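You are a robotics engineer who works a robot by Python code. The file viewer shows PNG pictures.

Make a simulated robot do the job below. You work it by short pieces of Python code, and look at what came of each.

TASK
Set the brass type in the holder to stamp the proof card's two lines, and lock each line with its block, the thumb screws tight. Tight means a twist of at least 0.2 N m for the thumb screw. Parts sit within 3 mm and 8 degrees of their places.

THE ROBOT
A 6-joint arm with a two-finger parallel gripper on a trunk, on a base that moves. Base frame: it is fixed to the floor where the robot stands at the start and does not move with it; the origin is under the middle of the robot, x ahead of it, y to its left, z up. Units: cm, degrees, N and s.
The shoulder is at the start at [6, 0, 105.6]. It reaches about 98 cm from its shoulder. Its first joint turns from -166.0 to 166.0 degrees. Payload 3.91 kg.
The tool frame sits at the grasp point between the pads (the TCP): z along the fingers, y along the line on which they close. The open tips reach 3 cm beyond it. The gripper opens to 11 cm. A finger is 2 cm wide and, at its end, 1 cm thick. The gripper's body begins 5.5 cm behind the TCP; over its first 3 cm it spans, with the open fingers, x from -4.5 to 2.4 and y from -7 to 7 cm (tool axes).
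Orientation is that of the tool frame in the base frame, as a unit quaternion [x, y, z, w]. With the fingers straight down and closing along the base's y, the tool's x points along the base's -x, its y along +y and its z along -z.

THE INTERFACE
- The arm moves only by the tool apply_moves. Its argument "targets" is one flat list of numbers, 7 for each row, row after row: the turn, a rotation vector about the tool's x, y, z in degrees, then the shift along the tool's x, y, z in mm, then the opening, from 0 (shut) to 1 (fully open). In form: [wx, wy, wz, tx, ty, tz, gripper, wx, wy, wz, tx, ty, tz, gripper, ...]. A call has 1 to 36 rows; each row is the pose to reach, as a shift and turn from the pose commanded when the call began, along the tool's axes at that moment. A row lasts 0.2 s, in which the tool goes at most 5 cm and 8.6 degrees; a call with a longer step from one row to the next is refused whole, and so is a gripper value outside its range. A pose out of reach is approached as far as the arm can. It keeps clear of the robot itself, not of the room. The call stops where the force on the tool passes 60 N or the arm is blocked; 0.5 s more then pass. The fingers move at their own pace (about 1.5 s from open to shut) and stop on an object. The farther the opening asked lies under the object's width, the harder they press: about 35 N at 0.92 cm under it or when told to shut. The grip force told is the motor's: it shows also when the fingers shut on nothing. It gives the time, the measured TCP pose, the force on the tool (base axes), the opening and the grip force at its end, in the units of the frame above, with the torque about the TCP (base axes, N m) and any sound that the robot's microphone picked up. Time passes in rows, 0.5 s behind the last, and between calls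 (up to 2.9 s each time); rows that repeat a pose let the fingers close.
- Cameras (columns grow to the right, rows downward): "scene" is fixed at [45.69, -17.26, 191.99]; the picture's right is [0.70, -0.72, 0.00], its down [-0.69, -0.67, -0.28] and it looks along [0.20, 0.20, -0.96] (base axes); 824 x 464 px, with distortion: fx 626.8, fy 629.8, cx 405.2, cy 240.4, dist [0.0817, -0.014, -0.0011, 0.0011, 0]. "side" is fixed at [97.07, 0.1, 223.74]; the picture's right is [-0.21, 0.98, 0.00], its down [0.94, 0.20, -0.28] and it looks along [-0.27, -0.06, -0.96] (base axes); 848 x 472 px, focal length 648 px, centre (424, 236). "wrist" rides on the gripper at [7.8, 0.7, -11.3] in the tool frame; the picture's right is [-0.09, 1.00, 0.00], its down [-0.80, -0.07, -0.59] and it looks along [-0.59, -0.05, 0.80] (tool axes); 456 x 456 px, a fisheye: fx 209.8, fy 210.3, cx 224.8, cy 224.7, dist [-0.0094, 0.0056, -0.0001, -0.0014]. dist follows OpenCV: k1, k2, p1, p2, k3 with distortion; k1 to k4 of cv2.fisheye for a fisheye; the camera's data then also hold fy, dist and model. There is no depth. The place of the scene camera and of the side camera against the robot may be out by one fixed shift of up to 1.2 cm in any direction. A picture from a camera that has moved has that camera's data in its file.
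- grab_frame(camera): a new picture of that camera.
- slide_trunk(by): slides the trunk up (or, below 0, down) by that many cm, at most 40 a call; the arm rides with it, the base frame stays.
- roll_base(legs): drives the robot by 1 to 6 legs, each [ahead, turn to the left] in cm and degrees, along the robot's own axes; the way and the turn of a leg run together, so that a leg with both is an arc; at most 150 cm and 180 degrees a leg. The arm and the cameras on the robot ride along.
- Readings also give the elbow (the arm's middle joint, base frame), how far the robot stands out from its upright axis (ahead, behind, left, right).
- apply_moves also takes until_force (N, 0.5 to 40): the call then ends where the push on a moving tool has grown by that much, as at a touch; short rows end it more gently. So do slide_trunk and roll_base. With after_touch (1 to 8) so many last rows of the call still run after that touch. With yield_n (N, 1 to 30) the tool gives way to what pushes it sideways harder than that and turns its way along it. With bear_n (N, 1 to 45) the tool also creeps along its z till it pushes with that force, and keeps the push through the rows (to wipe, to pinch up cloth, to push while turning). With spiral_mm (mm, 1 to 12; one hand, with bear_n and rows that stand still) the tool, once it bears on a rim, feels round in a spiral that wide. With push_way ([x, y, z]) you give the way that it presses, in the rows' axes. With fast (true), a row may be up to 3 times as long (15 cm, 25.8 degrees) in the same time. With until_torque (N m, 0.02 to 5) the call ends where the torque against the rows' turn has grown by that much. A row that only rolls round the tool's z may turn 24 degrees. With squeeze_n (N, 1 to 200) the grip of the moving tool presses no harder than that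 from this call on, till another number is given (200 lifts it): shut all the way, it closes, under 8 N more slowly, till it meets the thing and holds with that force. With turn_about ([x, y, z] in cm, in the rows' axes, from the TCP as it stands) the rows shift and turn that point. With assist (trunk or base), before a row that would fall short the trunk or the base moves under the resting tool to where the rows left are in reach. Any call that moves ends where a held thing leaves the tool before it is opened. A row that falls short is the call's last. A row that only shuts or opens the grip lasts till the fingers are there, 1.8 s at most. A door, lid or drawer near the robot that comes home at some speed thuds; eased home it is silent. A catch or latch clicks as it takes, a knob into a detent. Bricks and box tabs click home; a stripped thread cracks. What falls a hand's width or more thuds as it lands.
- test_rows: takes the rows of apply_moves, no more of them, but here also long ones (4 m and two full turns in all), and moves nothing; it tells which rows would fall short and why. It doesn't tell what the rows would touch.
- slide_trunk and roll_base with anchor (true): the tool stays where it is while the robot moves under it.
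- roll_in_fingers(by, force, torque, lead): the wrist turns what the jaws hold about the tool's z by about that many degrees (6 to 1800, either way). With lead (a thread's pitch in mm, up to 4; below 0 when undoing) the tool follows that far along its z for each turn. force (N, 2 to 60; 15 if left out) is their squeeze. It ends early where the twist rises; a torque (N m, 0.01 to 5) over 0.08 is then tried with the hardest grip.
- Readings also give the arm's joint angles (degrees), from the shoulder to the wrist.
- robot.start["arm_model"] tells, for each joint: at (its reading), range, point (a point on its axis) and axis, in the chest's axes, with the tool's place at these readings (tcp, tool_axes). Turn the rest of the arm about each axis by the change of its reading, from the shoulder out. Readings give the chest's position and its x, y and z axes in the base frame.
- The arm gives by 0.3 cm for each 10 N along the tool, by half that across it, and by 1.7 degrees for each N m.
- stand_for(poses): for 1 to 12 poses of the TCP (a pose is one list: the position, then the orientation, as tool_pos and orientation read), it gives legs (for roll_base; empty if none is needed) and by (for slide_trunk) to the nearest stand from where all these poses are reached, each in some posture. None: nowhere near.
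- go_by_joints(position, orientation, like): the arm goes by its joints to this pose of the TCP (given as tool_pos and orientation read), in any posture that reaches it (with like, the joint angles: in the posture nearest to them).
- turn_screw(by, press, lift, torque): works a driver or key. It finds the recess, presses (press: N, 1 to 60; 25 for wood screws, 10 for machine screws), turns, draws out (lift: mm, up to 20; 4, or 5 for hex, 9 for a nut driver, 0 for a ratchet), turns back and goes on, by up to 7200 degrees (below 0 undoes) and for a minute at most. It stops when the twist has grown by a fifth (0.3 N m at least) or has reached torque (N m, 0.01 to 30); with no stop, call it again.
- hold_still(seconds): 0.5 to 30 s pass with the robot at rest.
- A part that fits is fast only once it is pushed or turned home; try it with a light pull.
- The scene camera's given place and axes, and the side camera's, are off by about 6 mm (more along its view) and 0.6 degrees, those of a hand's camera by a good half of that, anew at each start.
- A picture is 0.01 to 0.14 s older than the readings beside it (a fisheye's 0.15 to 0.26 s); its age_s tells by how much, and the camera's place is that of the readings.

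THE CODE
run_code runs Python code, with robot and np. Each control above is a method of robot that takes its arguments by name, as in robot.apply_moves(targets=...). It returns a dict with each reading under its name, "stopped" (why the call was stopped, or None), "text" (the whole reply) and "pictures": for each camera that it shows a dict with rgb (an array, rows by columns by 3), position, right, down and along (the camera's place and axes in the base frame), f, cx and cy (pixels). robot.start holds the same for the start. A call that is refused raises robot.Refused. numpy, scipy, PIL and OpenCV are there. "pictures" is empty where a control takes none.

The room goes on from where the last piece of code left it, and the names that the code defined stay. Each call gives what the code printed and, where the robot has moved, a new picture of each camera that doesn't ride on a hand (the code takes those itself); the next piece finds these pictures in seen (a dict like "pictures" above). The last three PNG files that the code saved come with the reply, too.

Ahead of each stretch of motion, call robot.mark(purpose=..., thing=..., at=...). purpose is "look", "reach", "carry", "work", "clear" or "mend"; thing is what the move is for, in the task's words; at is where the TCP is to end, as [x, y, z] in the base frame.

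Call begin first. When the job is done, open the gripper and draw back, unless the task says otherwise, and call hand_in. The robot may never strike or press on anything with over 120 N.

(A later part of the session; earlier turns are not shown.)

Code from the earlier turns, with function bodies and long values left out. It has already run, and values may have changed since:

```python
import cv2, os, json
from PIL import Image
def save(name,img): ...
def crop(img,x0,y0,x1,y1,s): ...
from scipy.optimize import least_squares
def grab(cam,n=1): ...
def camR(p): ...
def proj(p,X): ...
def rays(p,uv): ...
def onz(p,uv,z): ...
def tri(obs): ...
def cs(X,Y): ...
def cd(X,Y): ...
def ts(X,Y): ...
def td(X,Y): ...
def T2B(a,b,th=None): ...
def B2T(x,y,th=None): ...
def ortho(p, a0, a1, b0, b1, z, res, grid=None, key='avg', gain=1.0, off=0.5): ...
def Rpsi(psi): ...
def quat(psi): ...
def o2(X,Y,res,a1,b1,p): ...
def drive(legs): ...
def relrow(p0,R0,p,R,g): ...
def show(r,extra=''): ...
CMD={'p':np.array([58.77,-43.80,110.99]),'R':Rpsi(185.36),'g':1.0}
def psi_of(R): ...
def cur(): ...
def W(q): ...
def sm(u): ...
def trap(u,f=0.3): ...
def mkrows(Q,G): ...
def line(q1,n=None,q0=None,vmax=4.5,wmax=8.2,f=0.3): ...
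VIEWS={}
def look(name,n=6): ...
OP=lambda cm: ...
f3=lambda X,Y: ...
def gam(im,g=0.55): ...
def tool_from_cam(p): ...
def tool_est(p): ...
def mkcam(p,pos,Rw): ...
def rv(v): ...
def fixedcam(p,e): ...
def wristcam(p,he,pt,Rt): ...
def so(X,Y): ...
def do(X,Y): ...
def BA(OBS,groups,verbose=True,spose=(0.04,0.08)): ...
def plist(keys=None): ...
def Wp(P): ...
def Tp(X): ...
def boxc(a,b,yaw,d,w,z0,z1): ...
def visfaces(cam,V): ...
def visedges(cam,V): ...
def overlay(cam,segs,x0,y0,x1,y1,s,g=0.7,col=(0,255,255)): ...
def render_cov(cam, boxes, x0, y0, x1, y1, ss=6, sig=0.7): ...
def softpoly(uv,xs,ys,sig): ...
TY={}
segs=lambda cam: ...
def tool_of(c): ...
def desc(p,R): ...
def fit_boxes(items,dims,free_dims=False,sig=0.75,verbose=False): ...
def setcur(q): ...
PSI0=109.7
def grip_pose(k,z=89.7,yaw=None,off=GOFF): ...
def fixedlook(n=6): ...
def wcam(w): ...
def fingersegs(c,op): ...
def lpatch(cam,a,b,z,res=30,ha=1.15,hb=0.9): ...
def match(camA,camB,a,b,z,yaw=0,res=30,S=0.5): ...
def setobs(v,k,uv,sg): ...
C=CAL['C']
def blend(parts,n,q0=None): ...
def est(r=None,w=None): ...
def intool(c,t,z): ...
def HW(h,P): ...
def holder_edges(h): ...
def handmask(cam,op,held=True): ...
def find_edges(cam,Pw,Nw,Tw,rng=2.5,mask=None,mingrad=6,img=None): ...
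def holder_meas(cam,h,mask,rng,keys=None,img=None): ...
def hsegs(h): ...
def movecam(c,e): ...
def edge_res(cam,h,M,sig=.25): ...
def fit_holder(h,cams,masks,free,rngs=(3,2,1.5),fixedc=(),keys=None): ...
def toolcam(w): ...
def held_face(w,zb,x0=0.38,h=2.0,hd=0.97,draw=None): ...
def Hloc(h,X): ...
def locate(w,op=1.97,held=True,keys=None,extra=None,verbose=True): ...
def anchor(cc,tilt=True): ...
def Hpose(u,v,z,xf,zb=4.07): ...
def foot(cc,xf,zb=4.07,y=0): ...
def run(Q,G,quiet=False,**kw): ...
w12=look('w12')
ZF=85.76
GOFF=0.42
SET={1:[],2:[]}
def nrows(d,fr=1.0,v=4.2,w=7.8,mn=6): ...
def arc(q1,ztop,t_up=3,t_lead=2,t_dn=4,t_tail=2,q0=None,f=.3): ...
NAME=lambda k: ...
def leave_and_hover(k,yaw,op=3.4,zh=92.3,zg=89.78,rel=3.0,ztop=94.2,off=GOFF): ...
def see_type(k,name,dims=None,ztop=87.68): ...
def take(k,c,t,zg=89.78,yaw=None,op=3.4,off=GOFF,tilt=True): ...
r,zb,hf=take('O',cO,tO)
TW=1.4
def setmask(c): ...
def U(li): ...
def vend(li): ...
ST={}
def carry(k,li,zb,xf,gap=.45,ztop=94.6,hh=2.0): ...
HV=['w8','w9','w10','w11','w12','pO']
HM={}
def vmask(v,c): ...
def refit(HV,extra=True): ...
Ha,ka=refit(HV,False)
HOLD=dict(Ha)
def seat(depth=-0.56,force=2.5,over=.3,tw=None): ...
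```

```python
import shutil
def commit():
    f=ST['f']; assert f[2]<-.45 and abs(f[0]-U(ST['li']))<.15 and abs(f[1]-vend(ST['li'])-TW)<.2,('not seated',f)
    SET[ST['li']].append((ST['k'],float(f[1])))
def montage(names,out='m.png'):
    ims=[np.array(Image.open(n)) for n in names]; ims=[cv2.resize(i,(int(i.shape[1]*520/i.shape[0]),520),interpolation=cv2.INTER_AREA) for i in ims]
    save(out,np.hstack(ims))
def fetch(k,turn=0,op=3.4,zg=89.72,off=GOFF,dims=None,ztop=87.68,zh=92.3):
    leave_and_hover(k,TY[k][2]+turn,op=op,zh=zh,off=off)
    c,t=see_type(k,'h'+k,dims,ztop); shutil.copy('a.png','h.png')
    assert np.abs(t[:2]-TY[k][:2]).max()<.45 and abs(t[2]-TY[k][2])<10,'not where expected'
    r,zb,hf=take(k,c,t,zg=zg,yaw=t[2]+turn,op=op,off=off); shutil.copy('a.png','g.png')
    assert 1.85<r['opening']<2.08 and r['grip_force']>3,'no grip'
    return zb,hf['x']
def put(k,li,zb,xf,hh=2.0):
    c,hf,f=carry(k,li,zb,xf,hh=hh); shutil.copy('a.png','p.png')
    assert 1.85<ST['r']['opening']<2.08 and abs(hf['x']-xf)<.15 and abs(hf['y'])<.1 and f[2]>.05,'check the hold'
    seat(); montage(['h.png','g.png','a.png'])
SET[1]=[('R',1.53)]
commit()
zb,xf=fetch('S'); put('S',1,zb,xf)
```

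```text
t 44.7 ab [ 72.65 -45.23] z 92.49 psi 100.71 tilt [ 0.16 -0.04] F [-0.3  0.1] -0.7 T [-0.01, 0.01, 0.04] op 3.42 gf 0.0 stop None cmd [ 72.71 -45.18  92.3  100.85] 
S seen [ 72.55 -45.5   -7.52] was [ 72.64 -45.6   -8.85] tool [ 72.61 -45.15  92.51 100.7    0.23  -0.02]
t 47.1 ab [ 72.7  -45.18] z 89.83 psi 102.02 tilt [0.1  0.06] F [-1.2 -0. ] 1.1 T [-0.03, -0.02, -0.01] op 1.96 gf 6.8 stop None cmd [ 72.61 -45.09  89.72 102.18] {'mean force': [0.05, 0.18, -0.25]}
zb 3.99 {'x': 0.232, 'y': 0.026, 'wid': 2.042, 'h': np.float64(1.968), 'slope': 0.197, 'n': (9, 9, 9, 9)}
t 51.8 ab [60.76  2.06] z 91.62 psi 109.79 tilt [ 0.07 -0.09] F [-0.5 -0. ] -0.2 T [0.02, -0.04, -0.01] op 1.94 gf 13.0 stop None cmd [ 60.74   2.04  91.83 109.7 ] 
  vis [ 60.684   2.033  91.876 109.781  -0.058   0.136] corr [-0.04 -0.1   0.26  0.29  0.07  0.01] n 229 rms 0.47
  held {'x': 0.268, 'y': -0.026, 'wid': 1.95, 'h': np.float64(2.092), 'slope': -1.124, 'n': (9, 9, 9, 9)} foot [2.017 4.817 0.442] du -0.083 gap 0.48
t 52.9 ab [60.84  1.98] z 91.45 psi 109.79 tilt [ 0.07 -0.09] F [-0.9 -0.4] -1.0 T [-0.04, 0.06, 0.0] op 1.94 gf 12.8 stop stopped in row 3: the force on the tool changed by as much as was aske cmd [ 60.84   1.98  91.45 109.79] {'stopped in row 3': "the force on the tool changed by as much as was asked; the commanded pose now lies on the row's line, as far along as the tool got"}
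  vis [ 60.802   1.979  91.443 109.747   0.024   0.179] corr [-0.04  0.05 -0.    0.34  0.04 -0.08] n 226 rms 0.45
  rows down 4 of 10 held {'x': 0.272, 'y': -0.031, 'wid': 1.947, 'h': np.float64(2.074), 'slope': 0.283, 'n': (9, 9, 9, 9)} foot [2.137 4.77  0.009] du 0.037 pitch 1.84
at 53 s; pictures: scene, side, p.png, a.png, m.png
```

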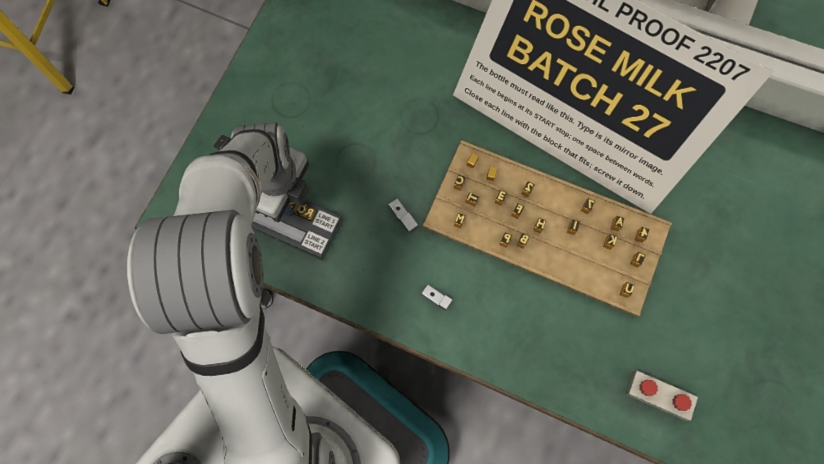

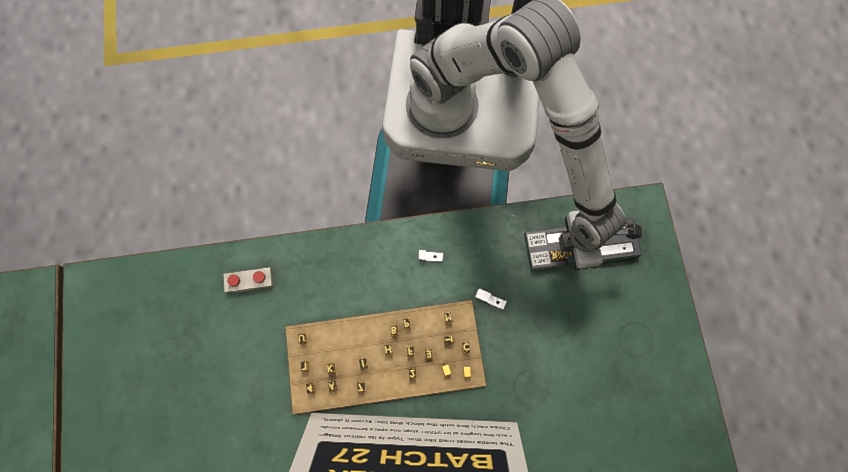

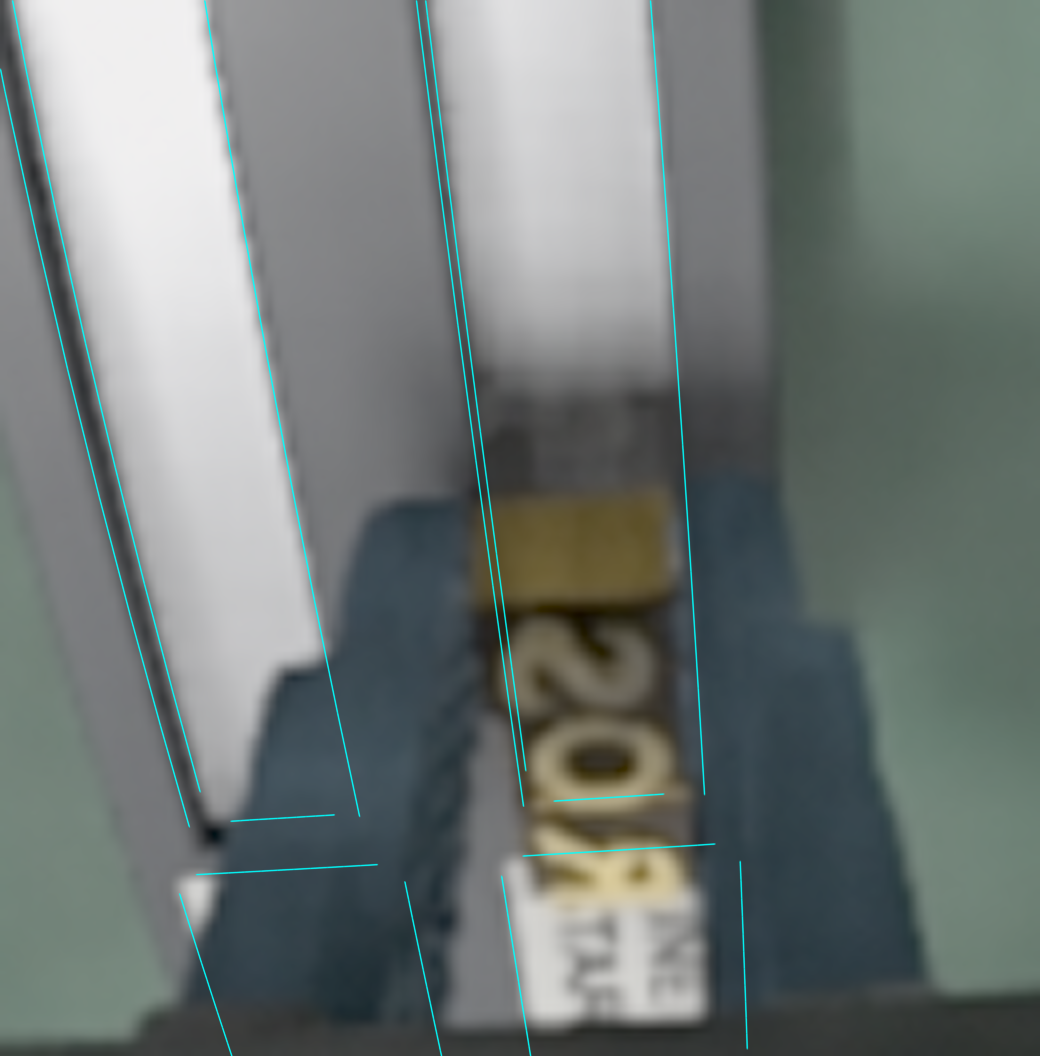

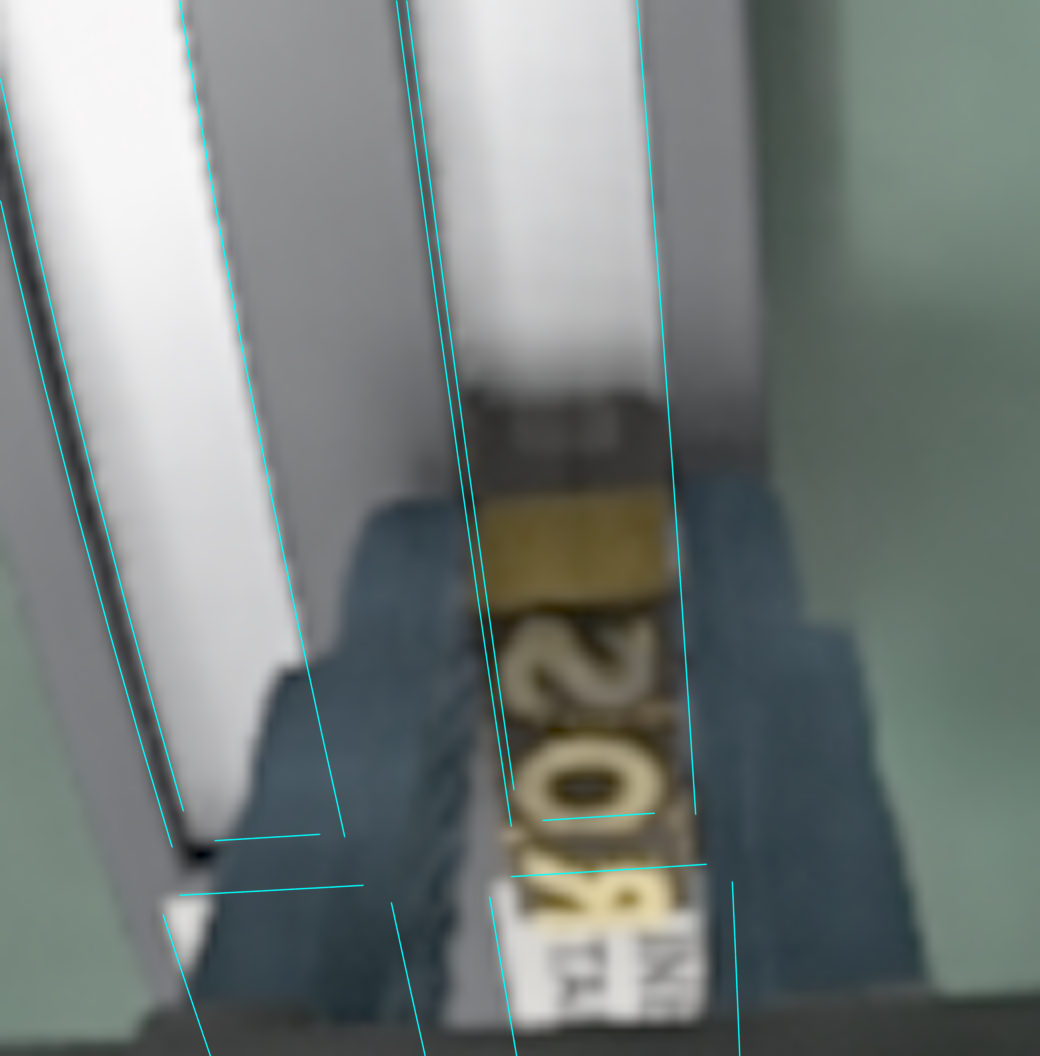

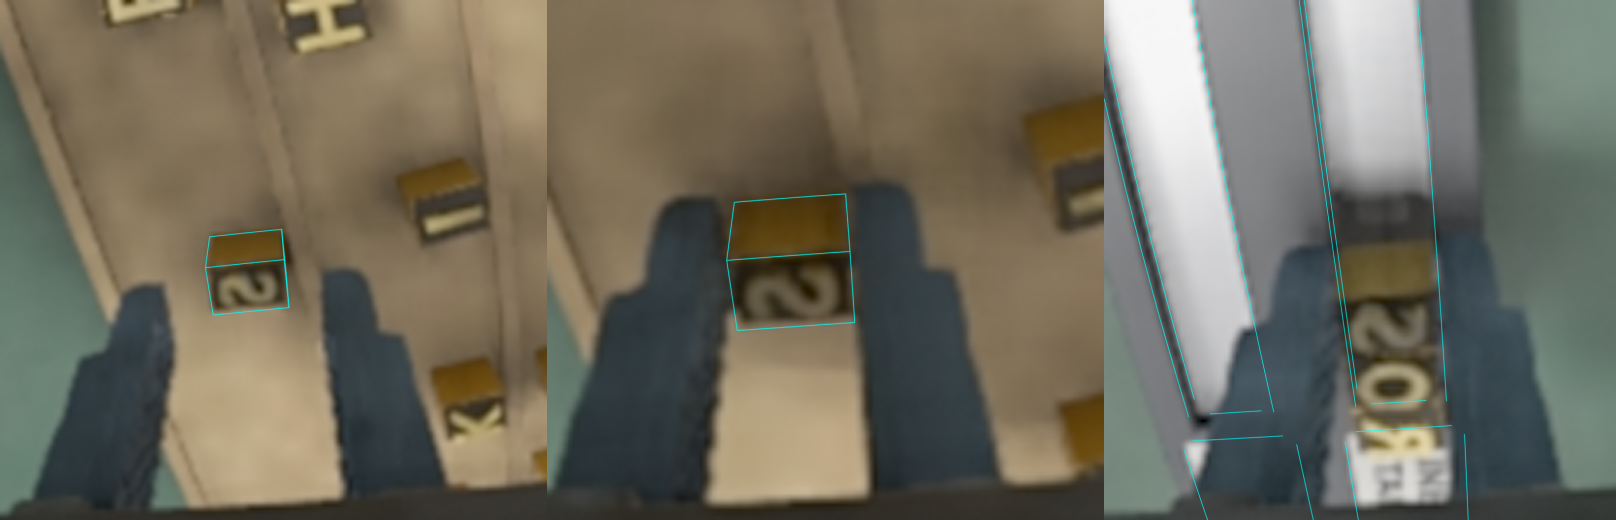

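```python
YH=-0.01; UB=-0.025
def seat(depth=-0.56,force=2.5,over=.3,tw=None,ub=None):
    tw=TW if tw is None else tw; ub=UB if ub is None else ub
    k,li,zb,xf=ST['k'],ST['li'],ST['zb'],ST['xf']; c=ST['c']; f=foot(c,xf,zb,YH)
    anchor(c,tilt=False); q0=cur(); gap=f[1]-tw-vend(li); du=U(li)+ub-f[0]; dps=PSI0+HOLD['yaw']-q0[3]
    dv=-(gap-.28) if gap>.28 else (0 if gap>.18 else .22-gap); dz=depth-f[2]
    Q=[]
    if f[2]<.15: Q.append(q0+[du,max(dv,0),.04,dps])
    elif abs(du)>.12 or dv>0: Q.append(q0+[du,max(dv,0),-.03,dps])
    Q+=[q0+[du,dv*s1 if dv<0 else dv,dz*s2,dps] for s1,s2 in((.3,.15),(.7,.42),(1,.7),(1,.92))]; nd=len(Q)
    rest=gap+dv
    Q+=[q0+[du,dv-d,dz,dps] for d in np.r_[.03,np.arange(.14,rest+over+.05,.1)]]
    r=run(Q,0.0,until_force=force)
    w=look('s'+k); c2=locate(w,extra=setmask); hf=held_face(w,zb,x0=xf,h=ST['hh']); f2=foot(c2,hf['x'],zb,YH)
    print('  du cmd %.3f'%du,'rows down',nd,'of',len(Q),'held',hf,'foot',f2.round(3),'du %.3f'%(f2[0]-U(li)),'pitch %.2f'%(f2[1]-vend(li)))
    save('a.png',overlay(c2,hsegs(HOLD),150,130,280,262,8,g=.55))
    ST.update(c=c2,f=f2,r=r,hf=hf); anchor(c2,tilt=False)
    return r,f2
_show=show
def show(r,extra=''): _show(r,extra.split("{'stopped")[0])
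seat(ub=-.01);
```

```text
t 55.6 ab [60.81  1.55] z 90.87 psi 109.79 tilt [ 0.07 -0.09] F [0.7 0.9] -0.9 T [0.01, 0.03, -0.01] op 1.94 gf 13.3 stop stopped in row 11: the force on the tool changed by as much as was ask cmd [ 60.81   1.55  90.87 109.79] 
  vis [ 60.737   1.543  90.874 109.76   -0.021   0.131] corr [ 0.02 -0.07 -0.02  0.22  0.04 -0.02] n 229 rms 0.47
  du cmd -0.068 rows down 5 of 11 held {'x': 0.27, 'y': -0.036, 'wid': 1.969, 'h': np.float64(2.06), 'slope': -0.241, 'n': (9, 9, 9, 9)} foot [ 2.089  4.328 -0.559] du -0.011 pitch 1.40
at 56 s; pictures: scene, side, a.png
```

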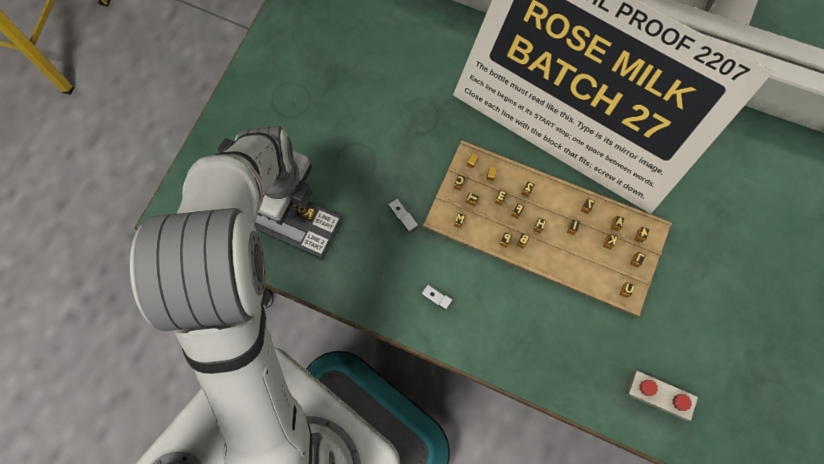

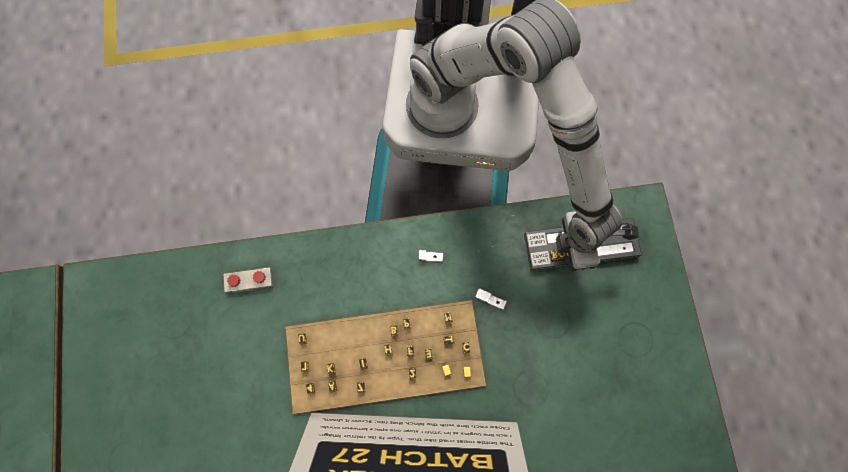

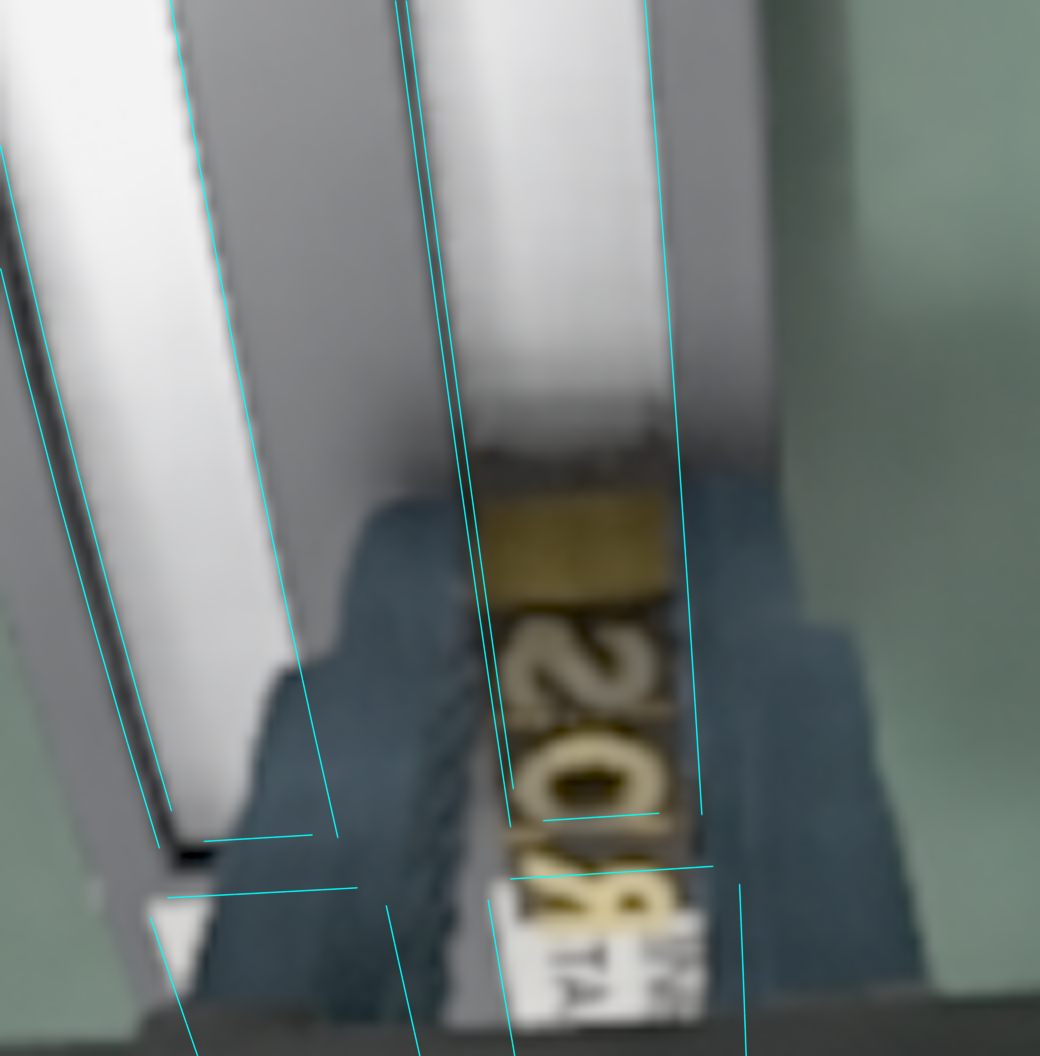

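```python
def mkrows(Q,G):
    rows=[];prev=np.zeros(3)
    for q,g in zip(Q,G):
        row=relrow(CMD['p'],CMD['R'],W(q),Rpsi(q[3]),g); v=np.array(row[:3]); n=np.linalg.norm(v)
        if n>90 and v@prev<0: v=v*(1-360/n)
        row[:3]=v.tolist(); prev=v; rows+=row
    return rows
def arc(q1,ztop,t_up=3,t_lead=2,t_dn=4,t_tail=2,q0=None,f=.3):
    q0=cur() if q0 is None else np.array(q0,float); q1=np.array(q1,float); d=q1-q0
    fw=.3 if abs(d[3])<60 else .14
    nt=max(5,int(np.ceil(max(np.hypot(d[0],d[1])/4.2/(1-f),abs(d[3])/8.3/(1-fw))))); n=t_lead+nt+t_tail; k=np.arange(1,n+1)
    Q=np.tile(q0,(n,1)); Q[:,:2]+=trap((k-t_lead)/nt,f)[:,None]*d[:2]; Q[:,3]+=trap((k-t_lead)/nt,fw)*d[3]
    Q[:,2]+=sm(k/(t_up+1))*(ztop-q0[2])+sm((k-(n-t_dn-1))/(t_dn+1))*(q1[2]-ztop)
    return Q
DM=np.array([1.9,1.34,85.85,87.6])
def refine(k,vs,dims=DM):
    t=np.array(TY[k],float); cs_=[wcam(VIEWS[v]) for v in vs]
    for i in range(3): t=fit_boxes({k:(*t,cs_)},dims)[0][k]
    print(k,np.round(TY[k],2),'->',t.round(2)); TY[k]=list(t)
refine('E',['hO','w2']);refine('M',['hO','gO']);refine('T',['hO','gO']);refine('C',['hO']);refine('I',['hS','gS','w4']);refine('K',['w5','w4','w3']);refine('L',['w5','w6']);refine('A',['w4','w3'])
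commit()
zb,xf=fetch('E',turn=180); put('E',1,zb,xf)
```

```text
E [ 77.99 -31.19   0.  ] -> [ 77.94 -31.24   1.03]
M [ 71.03 -26.11   3.  ] -> [ 71.02 -26.2    3.99]
T [ 75.61 -26.58  90.  ] -> [ 75.67 -26.61  88.45]
C [ 77.62 -23.25   0.  ] -> [ 77.54 -23.34   0.31]
I [ 78.2  -44.82   3.96] -> [ 78.12 -44.82   3.97]
K [ 78.26 -51.55   0.  ] -> [ 78.23 -51.55   2.65]
L [ 77.23 -56.82  -3.  ] -> [ 77.05 -56.9   -2.55]
A [ 81.83 -51.52  10.  ] -> [ 81.93 -51.59   6.48]
t 62.5 ab [ 77.9  -31.64] z 92.6 psi 290.68 tilt [ 0.01 -0.41] F [-0.1 -0.4] 0.0 T [0.02, 0.06, 0.02] op 3.46 gf 0.1 stop None cmd [ 77.95 -31.66  92.3  290.73] 
E seen [ 78.01 -30.89   0.55] was [ 77.94 -31.24   1.03] tool [ 77.94 -31.63  92.57 290.66   0.01  -0.38]
t 65.1 ab [ 78.16 -31.33] z 89.71 psi 290.11 tilt [-0.05 -0.32] F [1.  0.5] 0.5 T [0.03, -0.05, 0.0] op 1.97 gf 5.4 stop None cmd [ 78.01 -31.31  89.72 290.25] {'mean force': [0.0, 0.03, 0.25]}
zb 4.02 {'x': 0.276, 'y': -0.03, 'wid': 2.017, 'h': np.float64(1.944), 'slope': -0.543, 'n': (9, 9, 9, 9)}
t 71.7 ab [60.75  3.49] z 91.68 psi 109.79 tilt [ 0.01 -0.41] F [-0.5 -0.8] -1.5 T [0.03, -0.01, 0.0] op 1.9 gf 12.8 stop None cmd [ 60.74   3.4   91.86 109.7 ] 
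  vis [ 60.647   3.429  91.791 109.759   0.012  -0.188] corr [-0.11 -0.05  0.06  0.21  0.03 -0.03] n 215 rms 0.49
  held {'x': 0.313, 'y': -0.026, 'wid': 1.966, 'h': np.float64(2.038), 'slope': 0.378, 'n': (9, 9, 9, 9)} foot [1.986 6.236 0.328] du -0.114 gap 0.51
t 74.2 ab [60.84  2.93] z 90.86 psi 109.79 tilt [ 0.01 -0.41] F [-0.7  0.6] -0.9 T [0.03, 0.0, -0.05] op 1.9 gf 12.6 stop stopped in row 10: the force on the tool changed by as much as was ask cmd [ 60.84   2.93  90.86 109.79] 
  vis [ 60.783   2.93   90.881 109.744   0.021  -0.098] corr [ 0.01 -0.05  0.    0.29  0.01 -0.04] n 215 rms 0.45
  du cmd 0.073 rows down 4 of 10 held {'x': 0.309, 'y': -0.025, 'wid': 1.947, 'h': np.float64(2.038), 'slope': 1.0, 'n': (9, 9, 9, 9)} foot [ 2.138  5.739 -0.581] du 0.039 pitch 1.41
at 74 s; pictures: scene, side, p.png, a.png, m.png
```

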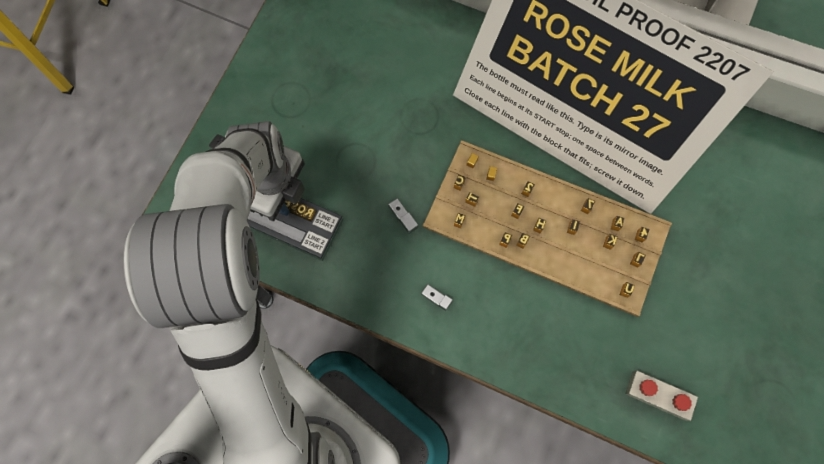

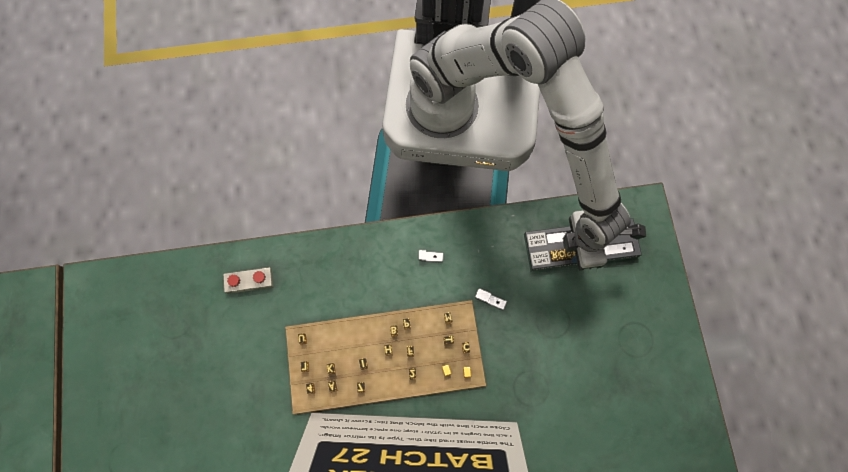

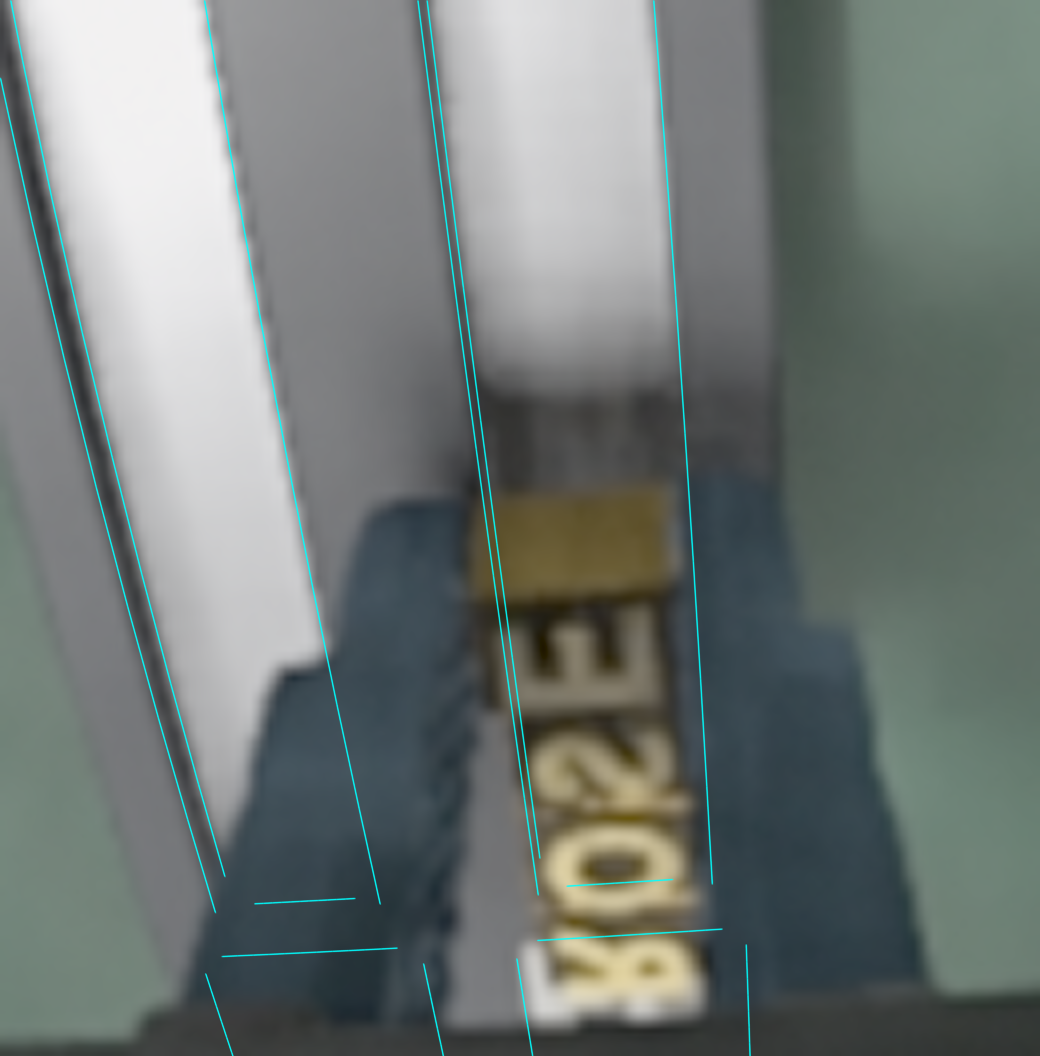

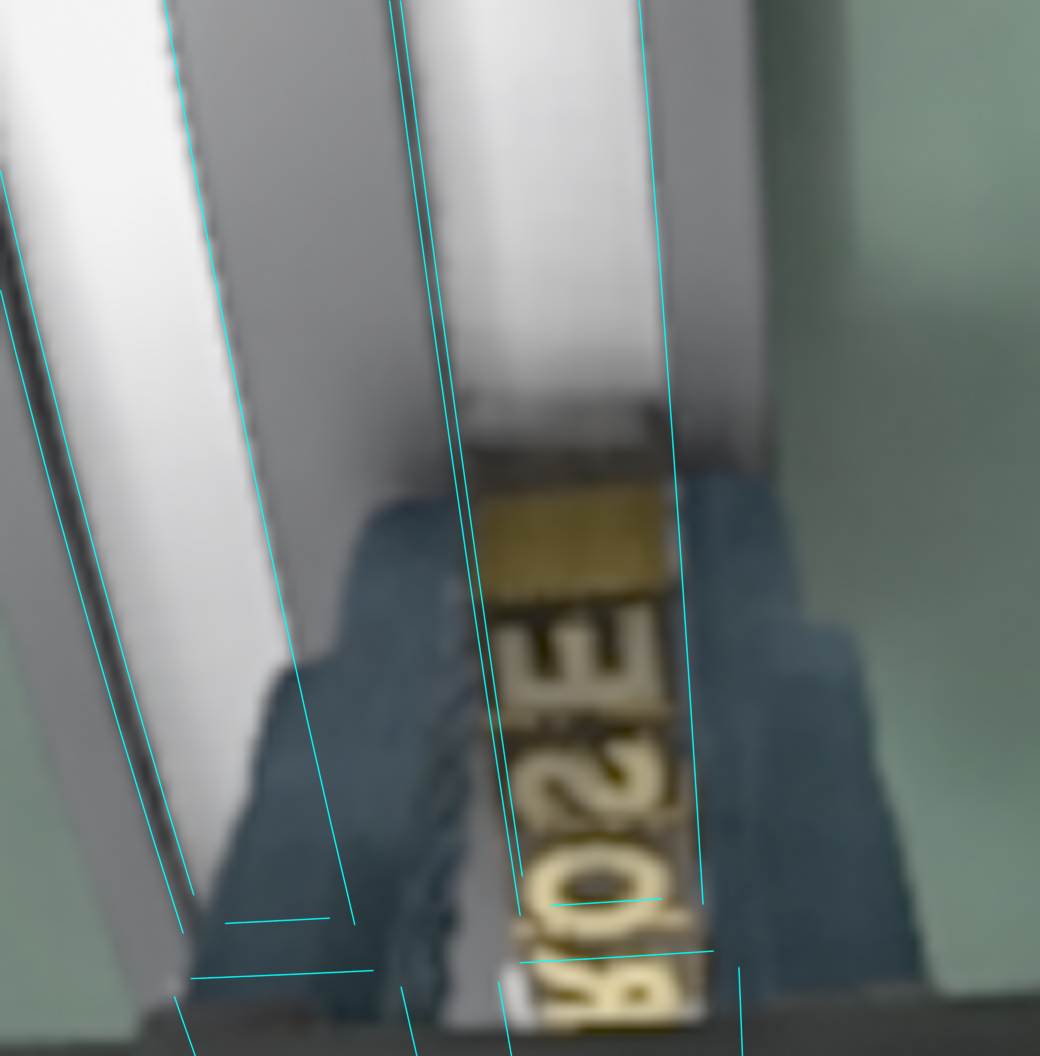

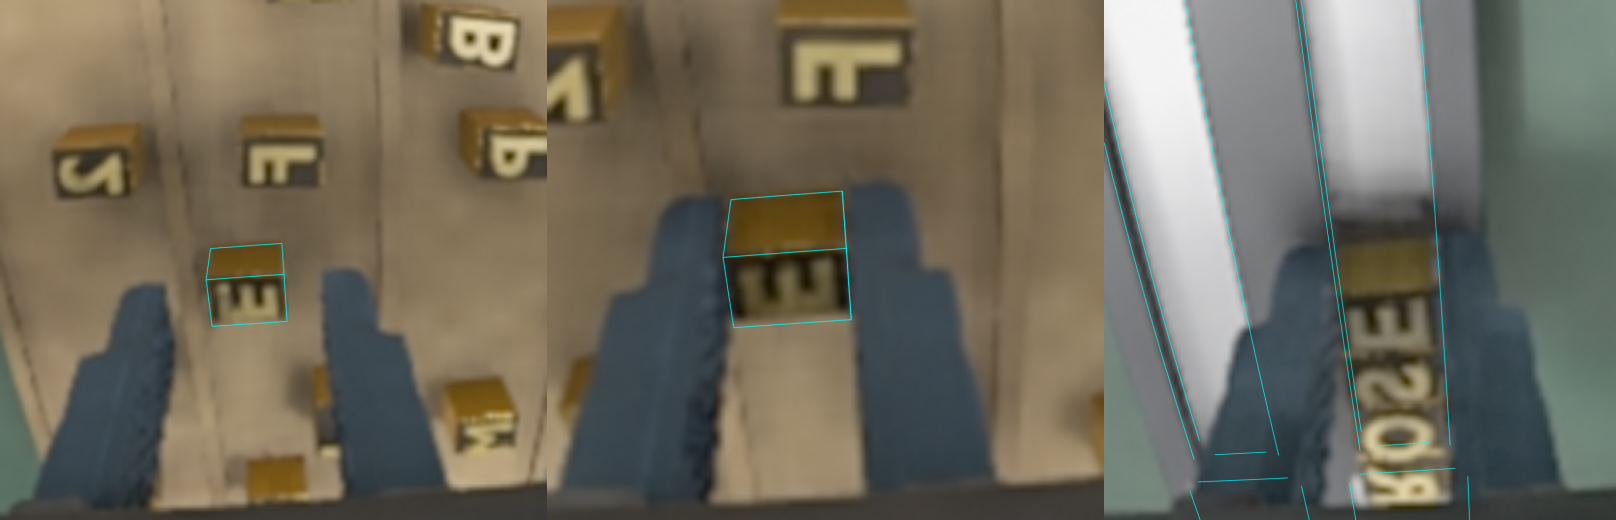

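```python
UB=-0.045
commit()
print(TY['sp1'],TY['sp2'])
leave_and_hover('sp1',TY['sp1'][2],zh=92.0)
w=look('hsp1'); c=wcam(w)
ft,dm=fit_boxes({k:(*TY[k],[c,C['sc'],C['sd']]) for k in('sp1','sp2')},np.array([1.9,1.34,85.85,87.1]),True); print(ft,dm)
for k in('sp1','sp2'):
    print(fit_boxes({k:(*ft[k],[c])},dm,True))
save('a.png',overlay(c,[e for k in ft for e in visedges(c,boxc(*ft[k],2.0,1.4,ZF,dm[3]+.06))],150,130,290,262,8))
```

```text
[np.float64(82.63214833491712), np.float64(-23.705158267969217), -3] [np.float64(81.77120905289141), np.float64(-27.88776761042639), 8]
t 78.2 ab [ 82.57 -23.45] z 91.97 psi 106.83 tilt [ 0.19 -0.29] F [-0.4  0.1] 0.4 T [-0.01, 0.01, -0.02] op 3.44 gf 0.1 stop None cmd [ 82.65 -23.29  92.   106.7 ] 
{'sp1': array([ 82.52046793, -23.79465917,  -3.14684987]), 'sp2': array([ 81.62646761, -27.91200484,  10.70669249])} [ 1.88182742  1.35960772 85.85648964 87.14887177]
({'sp1': array([ 83.85168661, -15.60939386,  -2.40600068])}, array([  0.10703824,   0.07902825, 102.39896994, 102.47525835]))
({'sp2': array([ 83.53239944, -17.32973198,  10.12301211])}, array([  0.32512216,   0.24354272, 100.38762263, 100.59827776]))
at 78 s; pictures: scene, side, a.png
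```

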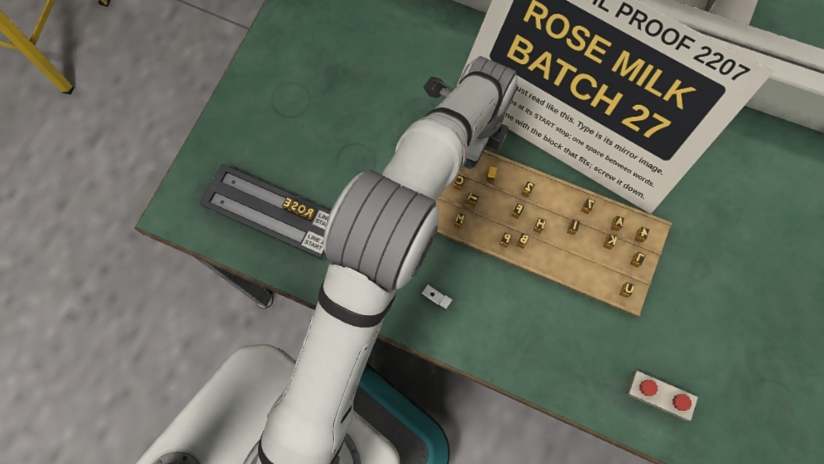

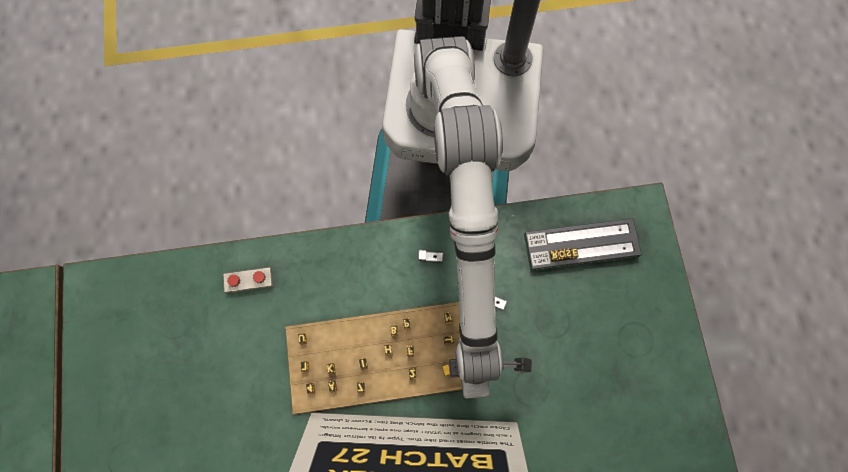

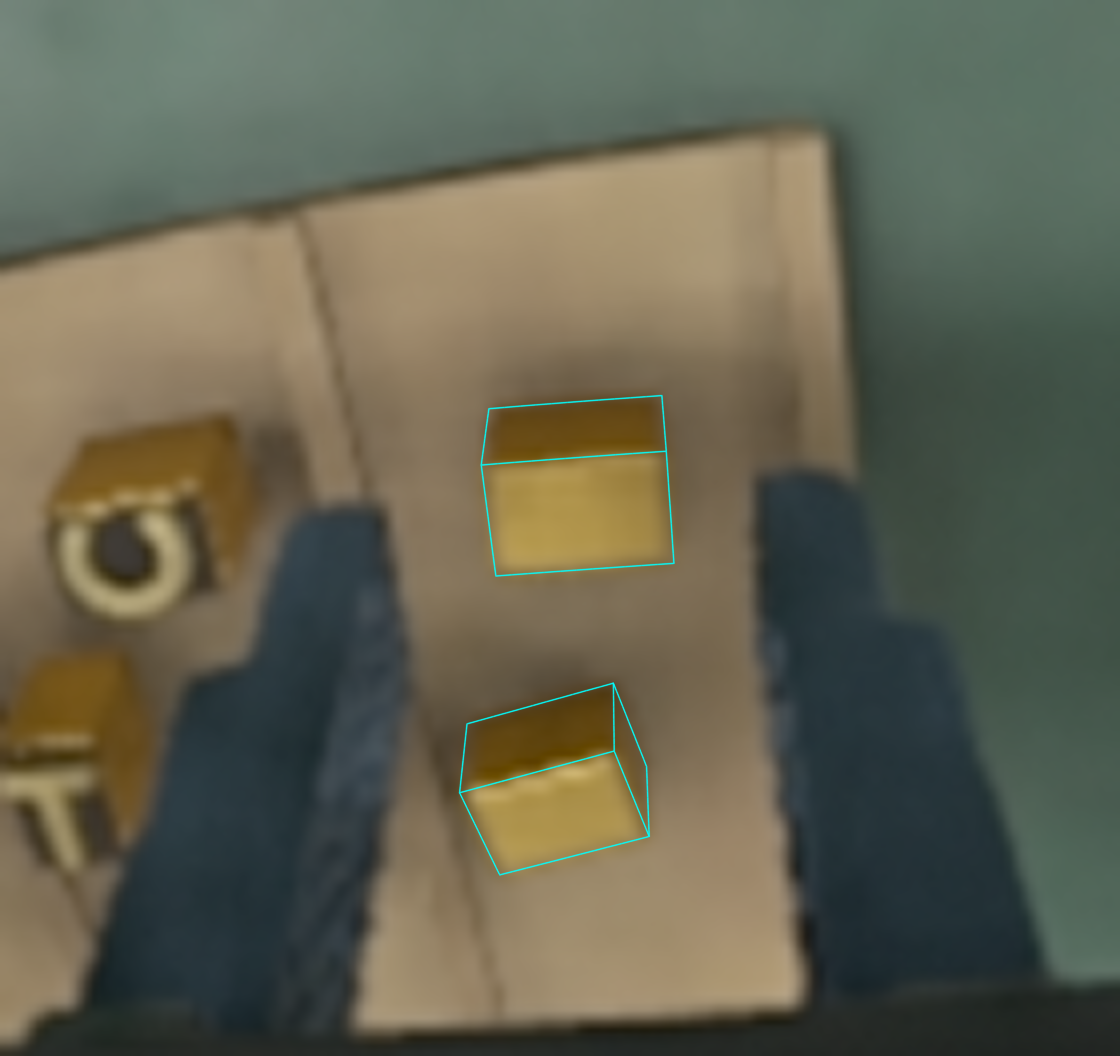

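```python
DS=np.array([1.88,1.36,85.85,87.15]); TY['sp2']=list(ft['sp2']); TY['sp1']=list(ft['sp1'])
t=np.array(TY['sp1'])
for i in range(2): t=fit_boxes({'sp1':(*t,[c])},DS)[0]['sp1']
print(t); shutil.copy('a.png','h.png')
r,zb,hf=take('sp1',c,t,zg=89.6); shutil.copy('a.png','g.png')
assert 1.85<r['opening']<2.08 and r['grip_force']>3
put('sp1',1,zb,hf['x'],hh=1.5)
```

```text
[ 82.49980956 -23.80707855  -2.90630771]
t 81.2 ab [ 82.6  -23.54] z 89.78 psi 106.83 tilt [ 0.03 -0.25] F [-0.4  0. ] 0.4 T [0.0, 0.0, -0.01] op 1.92 gf 9.2 stop None cmd [ 82.52 -23.39  89.6  106.79] {'mean force': [0.04, 0.0, -0.16]}
zb 4.00 {'x': 0.298, 'y': 0.003, 'wid': 2.027, 'h': nan, 'slope': -0.999, 'n': (9, 0, 9, 9)}
t 85.2 ab [61.04  4.91] z 91.71 psi 109.54 tilt [-0.06 -0.32] F [ 0.7 -0. ] -0.3 T [0.03, -0.01, -0.02] op 1.9 gf 13.8 stop None cmd [ 60.74   4.78  91.83 109.7 ] 
  vis [ 60.825   4.868  91.906 109.458   0.034  -0.111] corr [-0.12 -0.08  0.22  0.2  -0.02  0.03] n 200 rms 0.50
  held {'x': 0.303, 'y': -0.034, 'wid': 1.962, 'h': nan, 'slope': -0.182, 'n': (9, 0, 9, 9)} foot [2.158 7.67  0.471] du 0.058 gap 0.53
t 87.1 ab [60.87  4.68] z 90.9 psi 109.54 tilt [-0.06 -0.32] F [-0.1  0.3] 1.2 T [0.03, -0.02, 0.01] op 1.9 gf 13.6 stop stopped in row 7: the force on the tool changed by as much as was aske cmd [ 60.87   4.68  90.9  109.54] 
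  vis [ 60.736   4.637  90.838 109.477   0.003  -0.158] corr [-0.09 -0.06 -0.03  0.14 -0.02  0.01] n 196 rms 0.47
  du cmd -0.127 rows down 5 of 11 held {'x': 0.314, 'y': -0.039, 'wid': 1.956, 'h': nan, 'slope': 0.064, 'n': (9, 0, 9, 9)} foot [ 2.091  7.447 -0.598] du -0.008 pitch 1.71
at 87 s; pictures: scene, side, p.png, a.png, m.png
```

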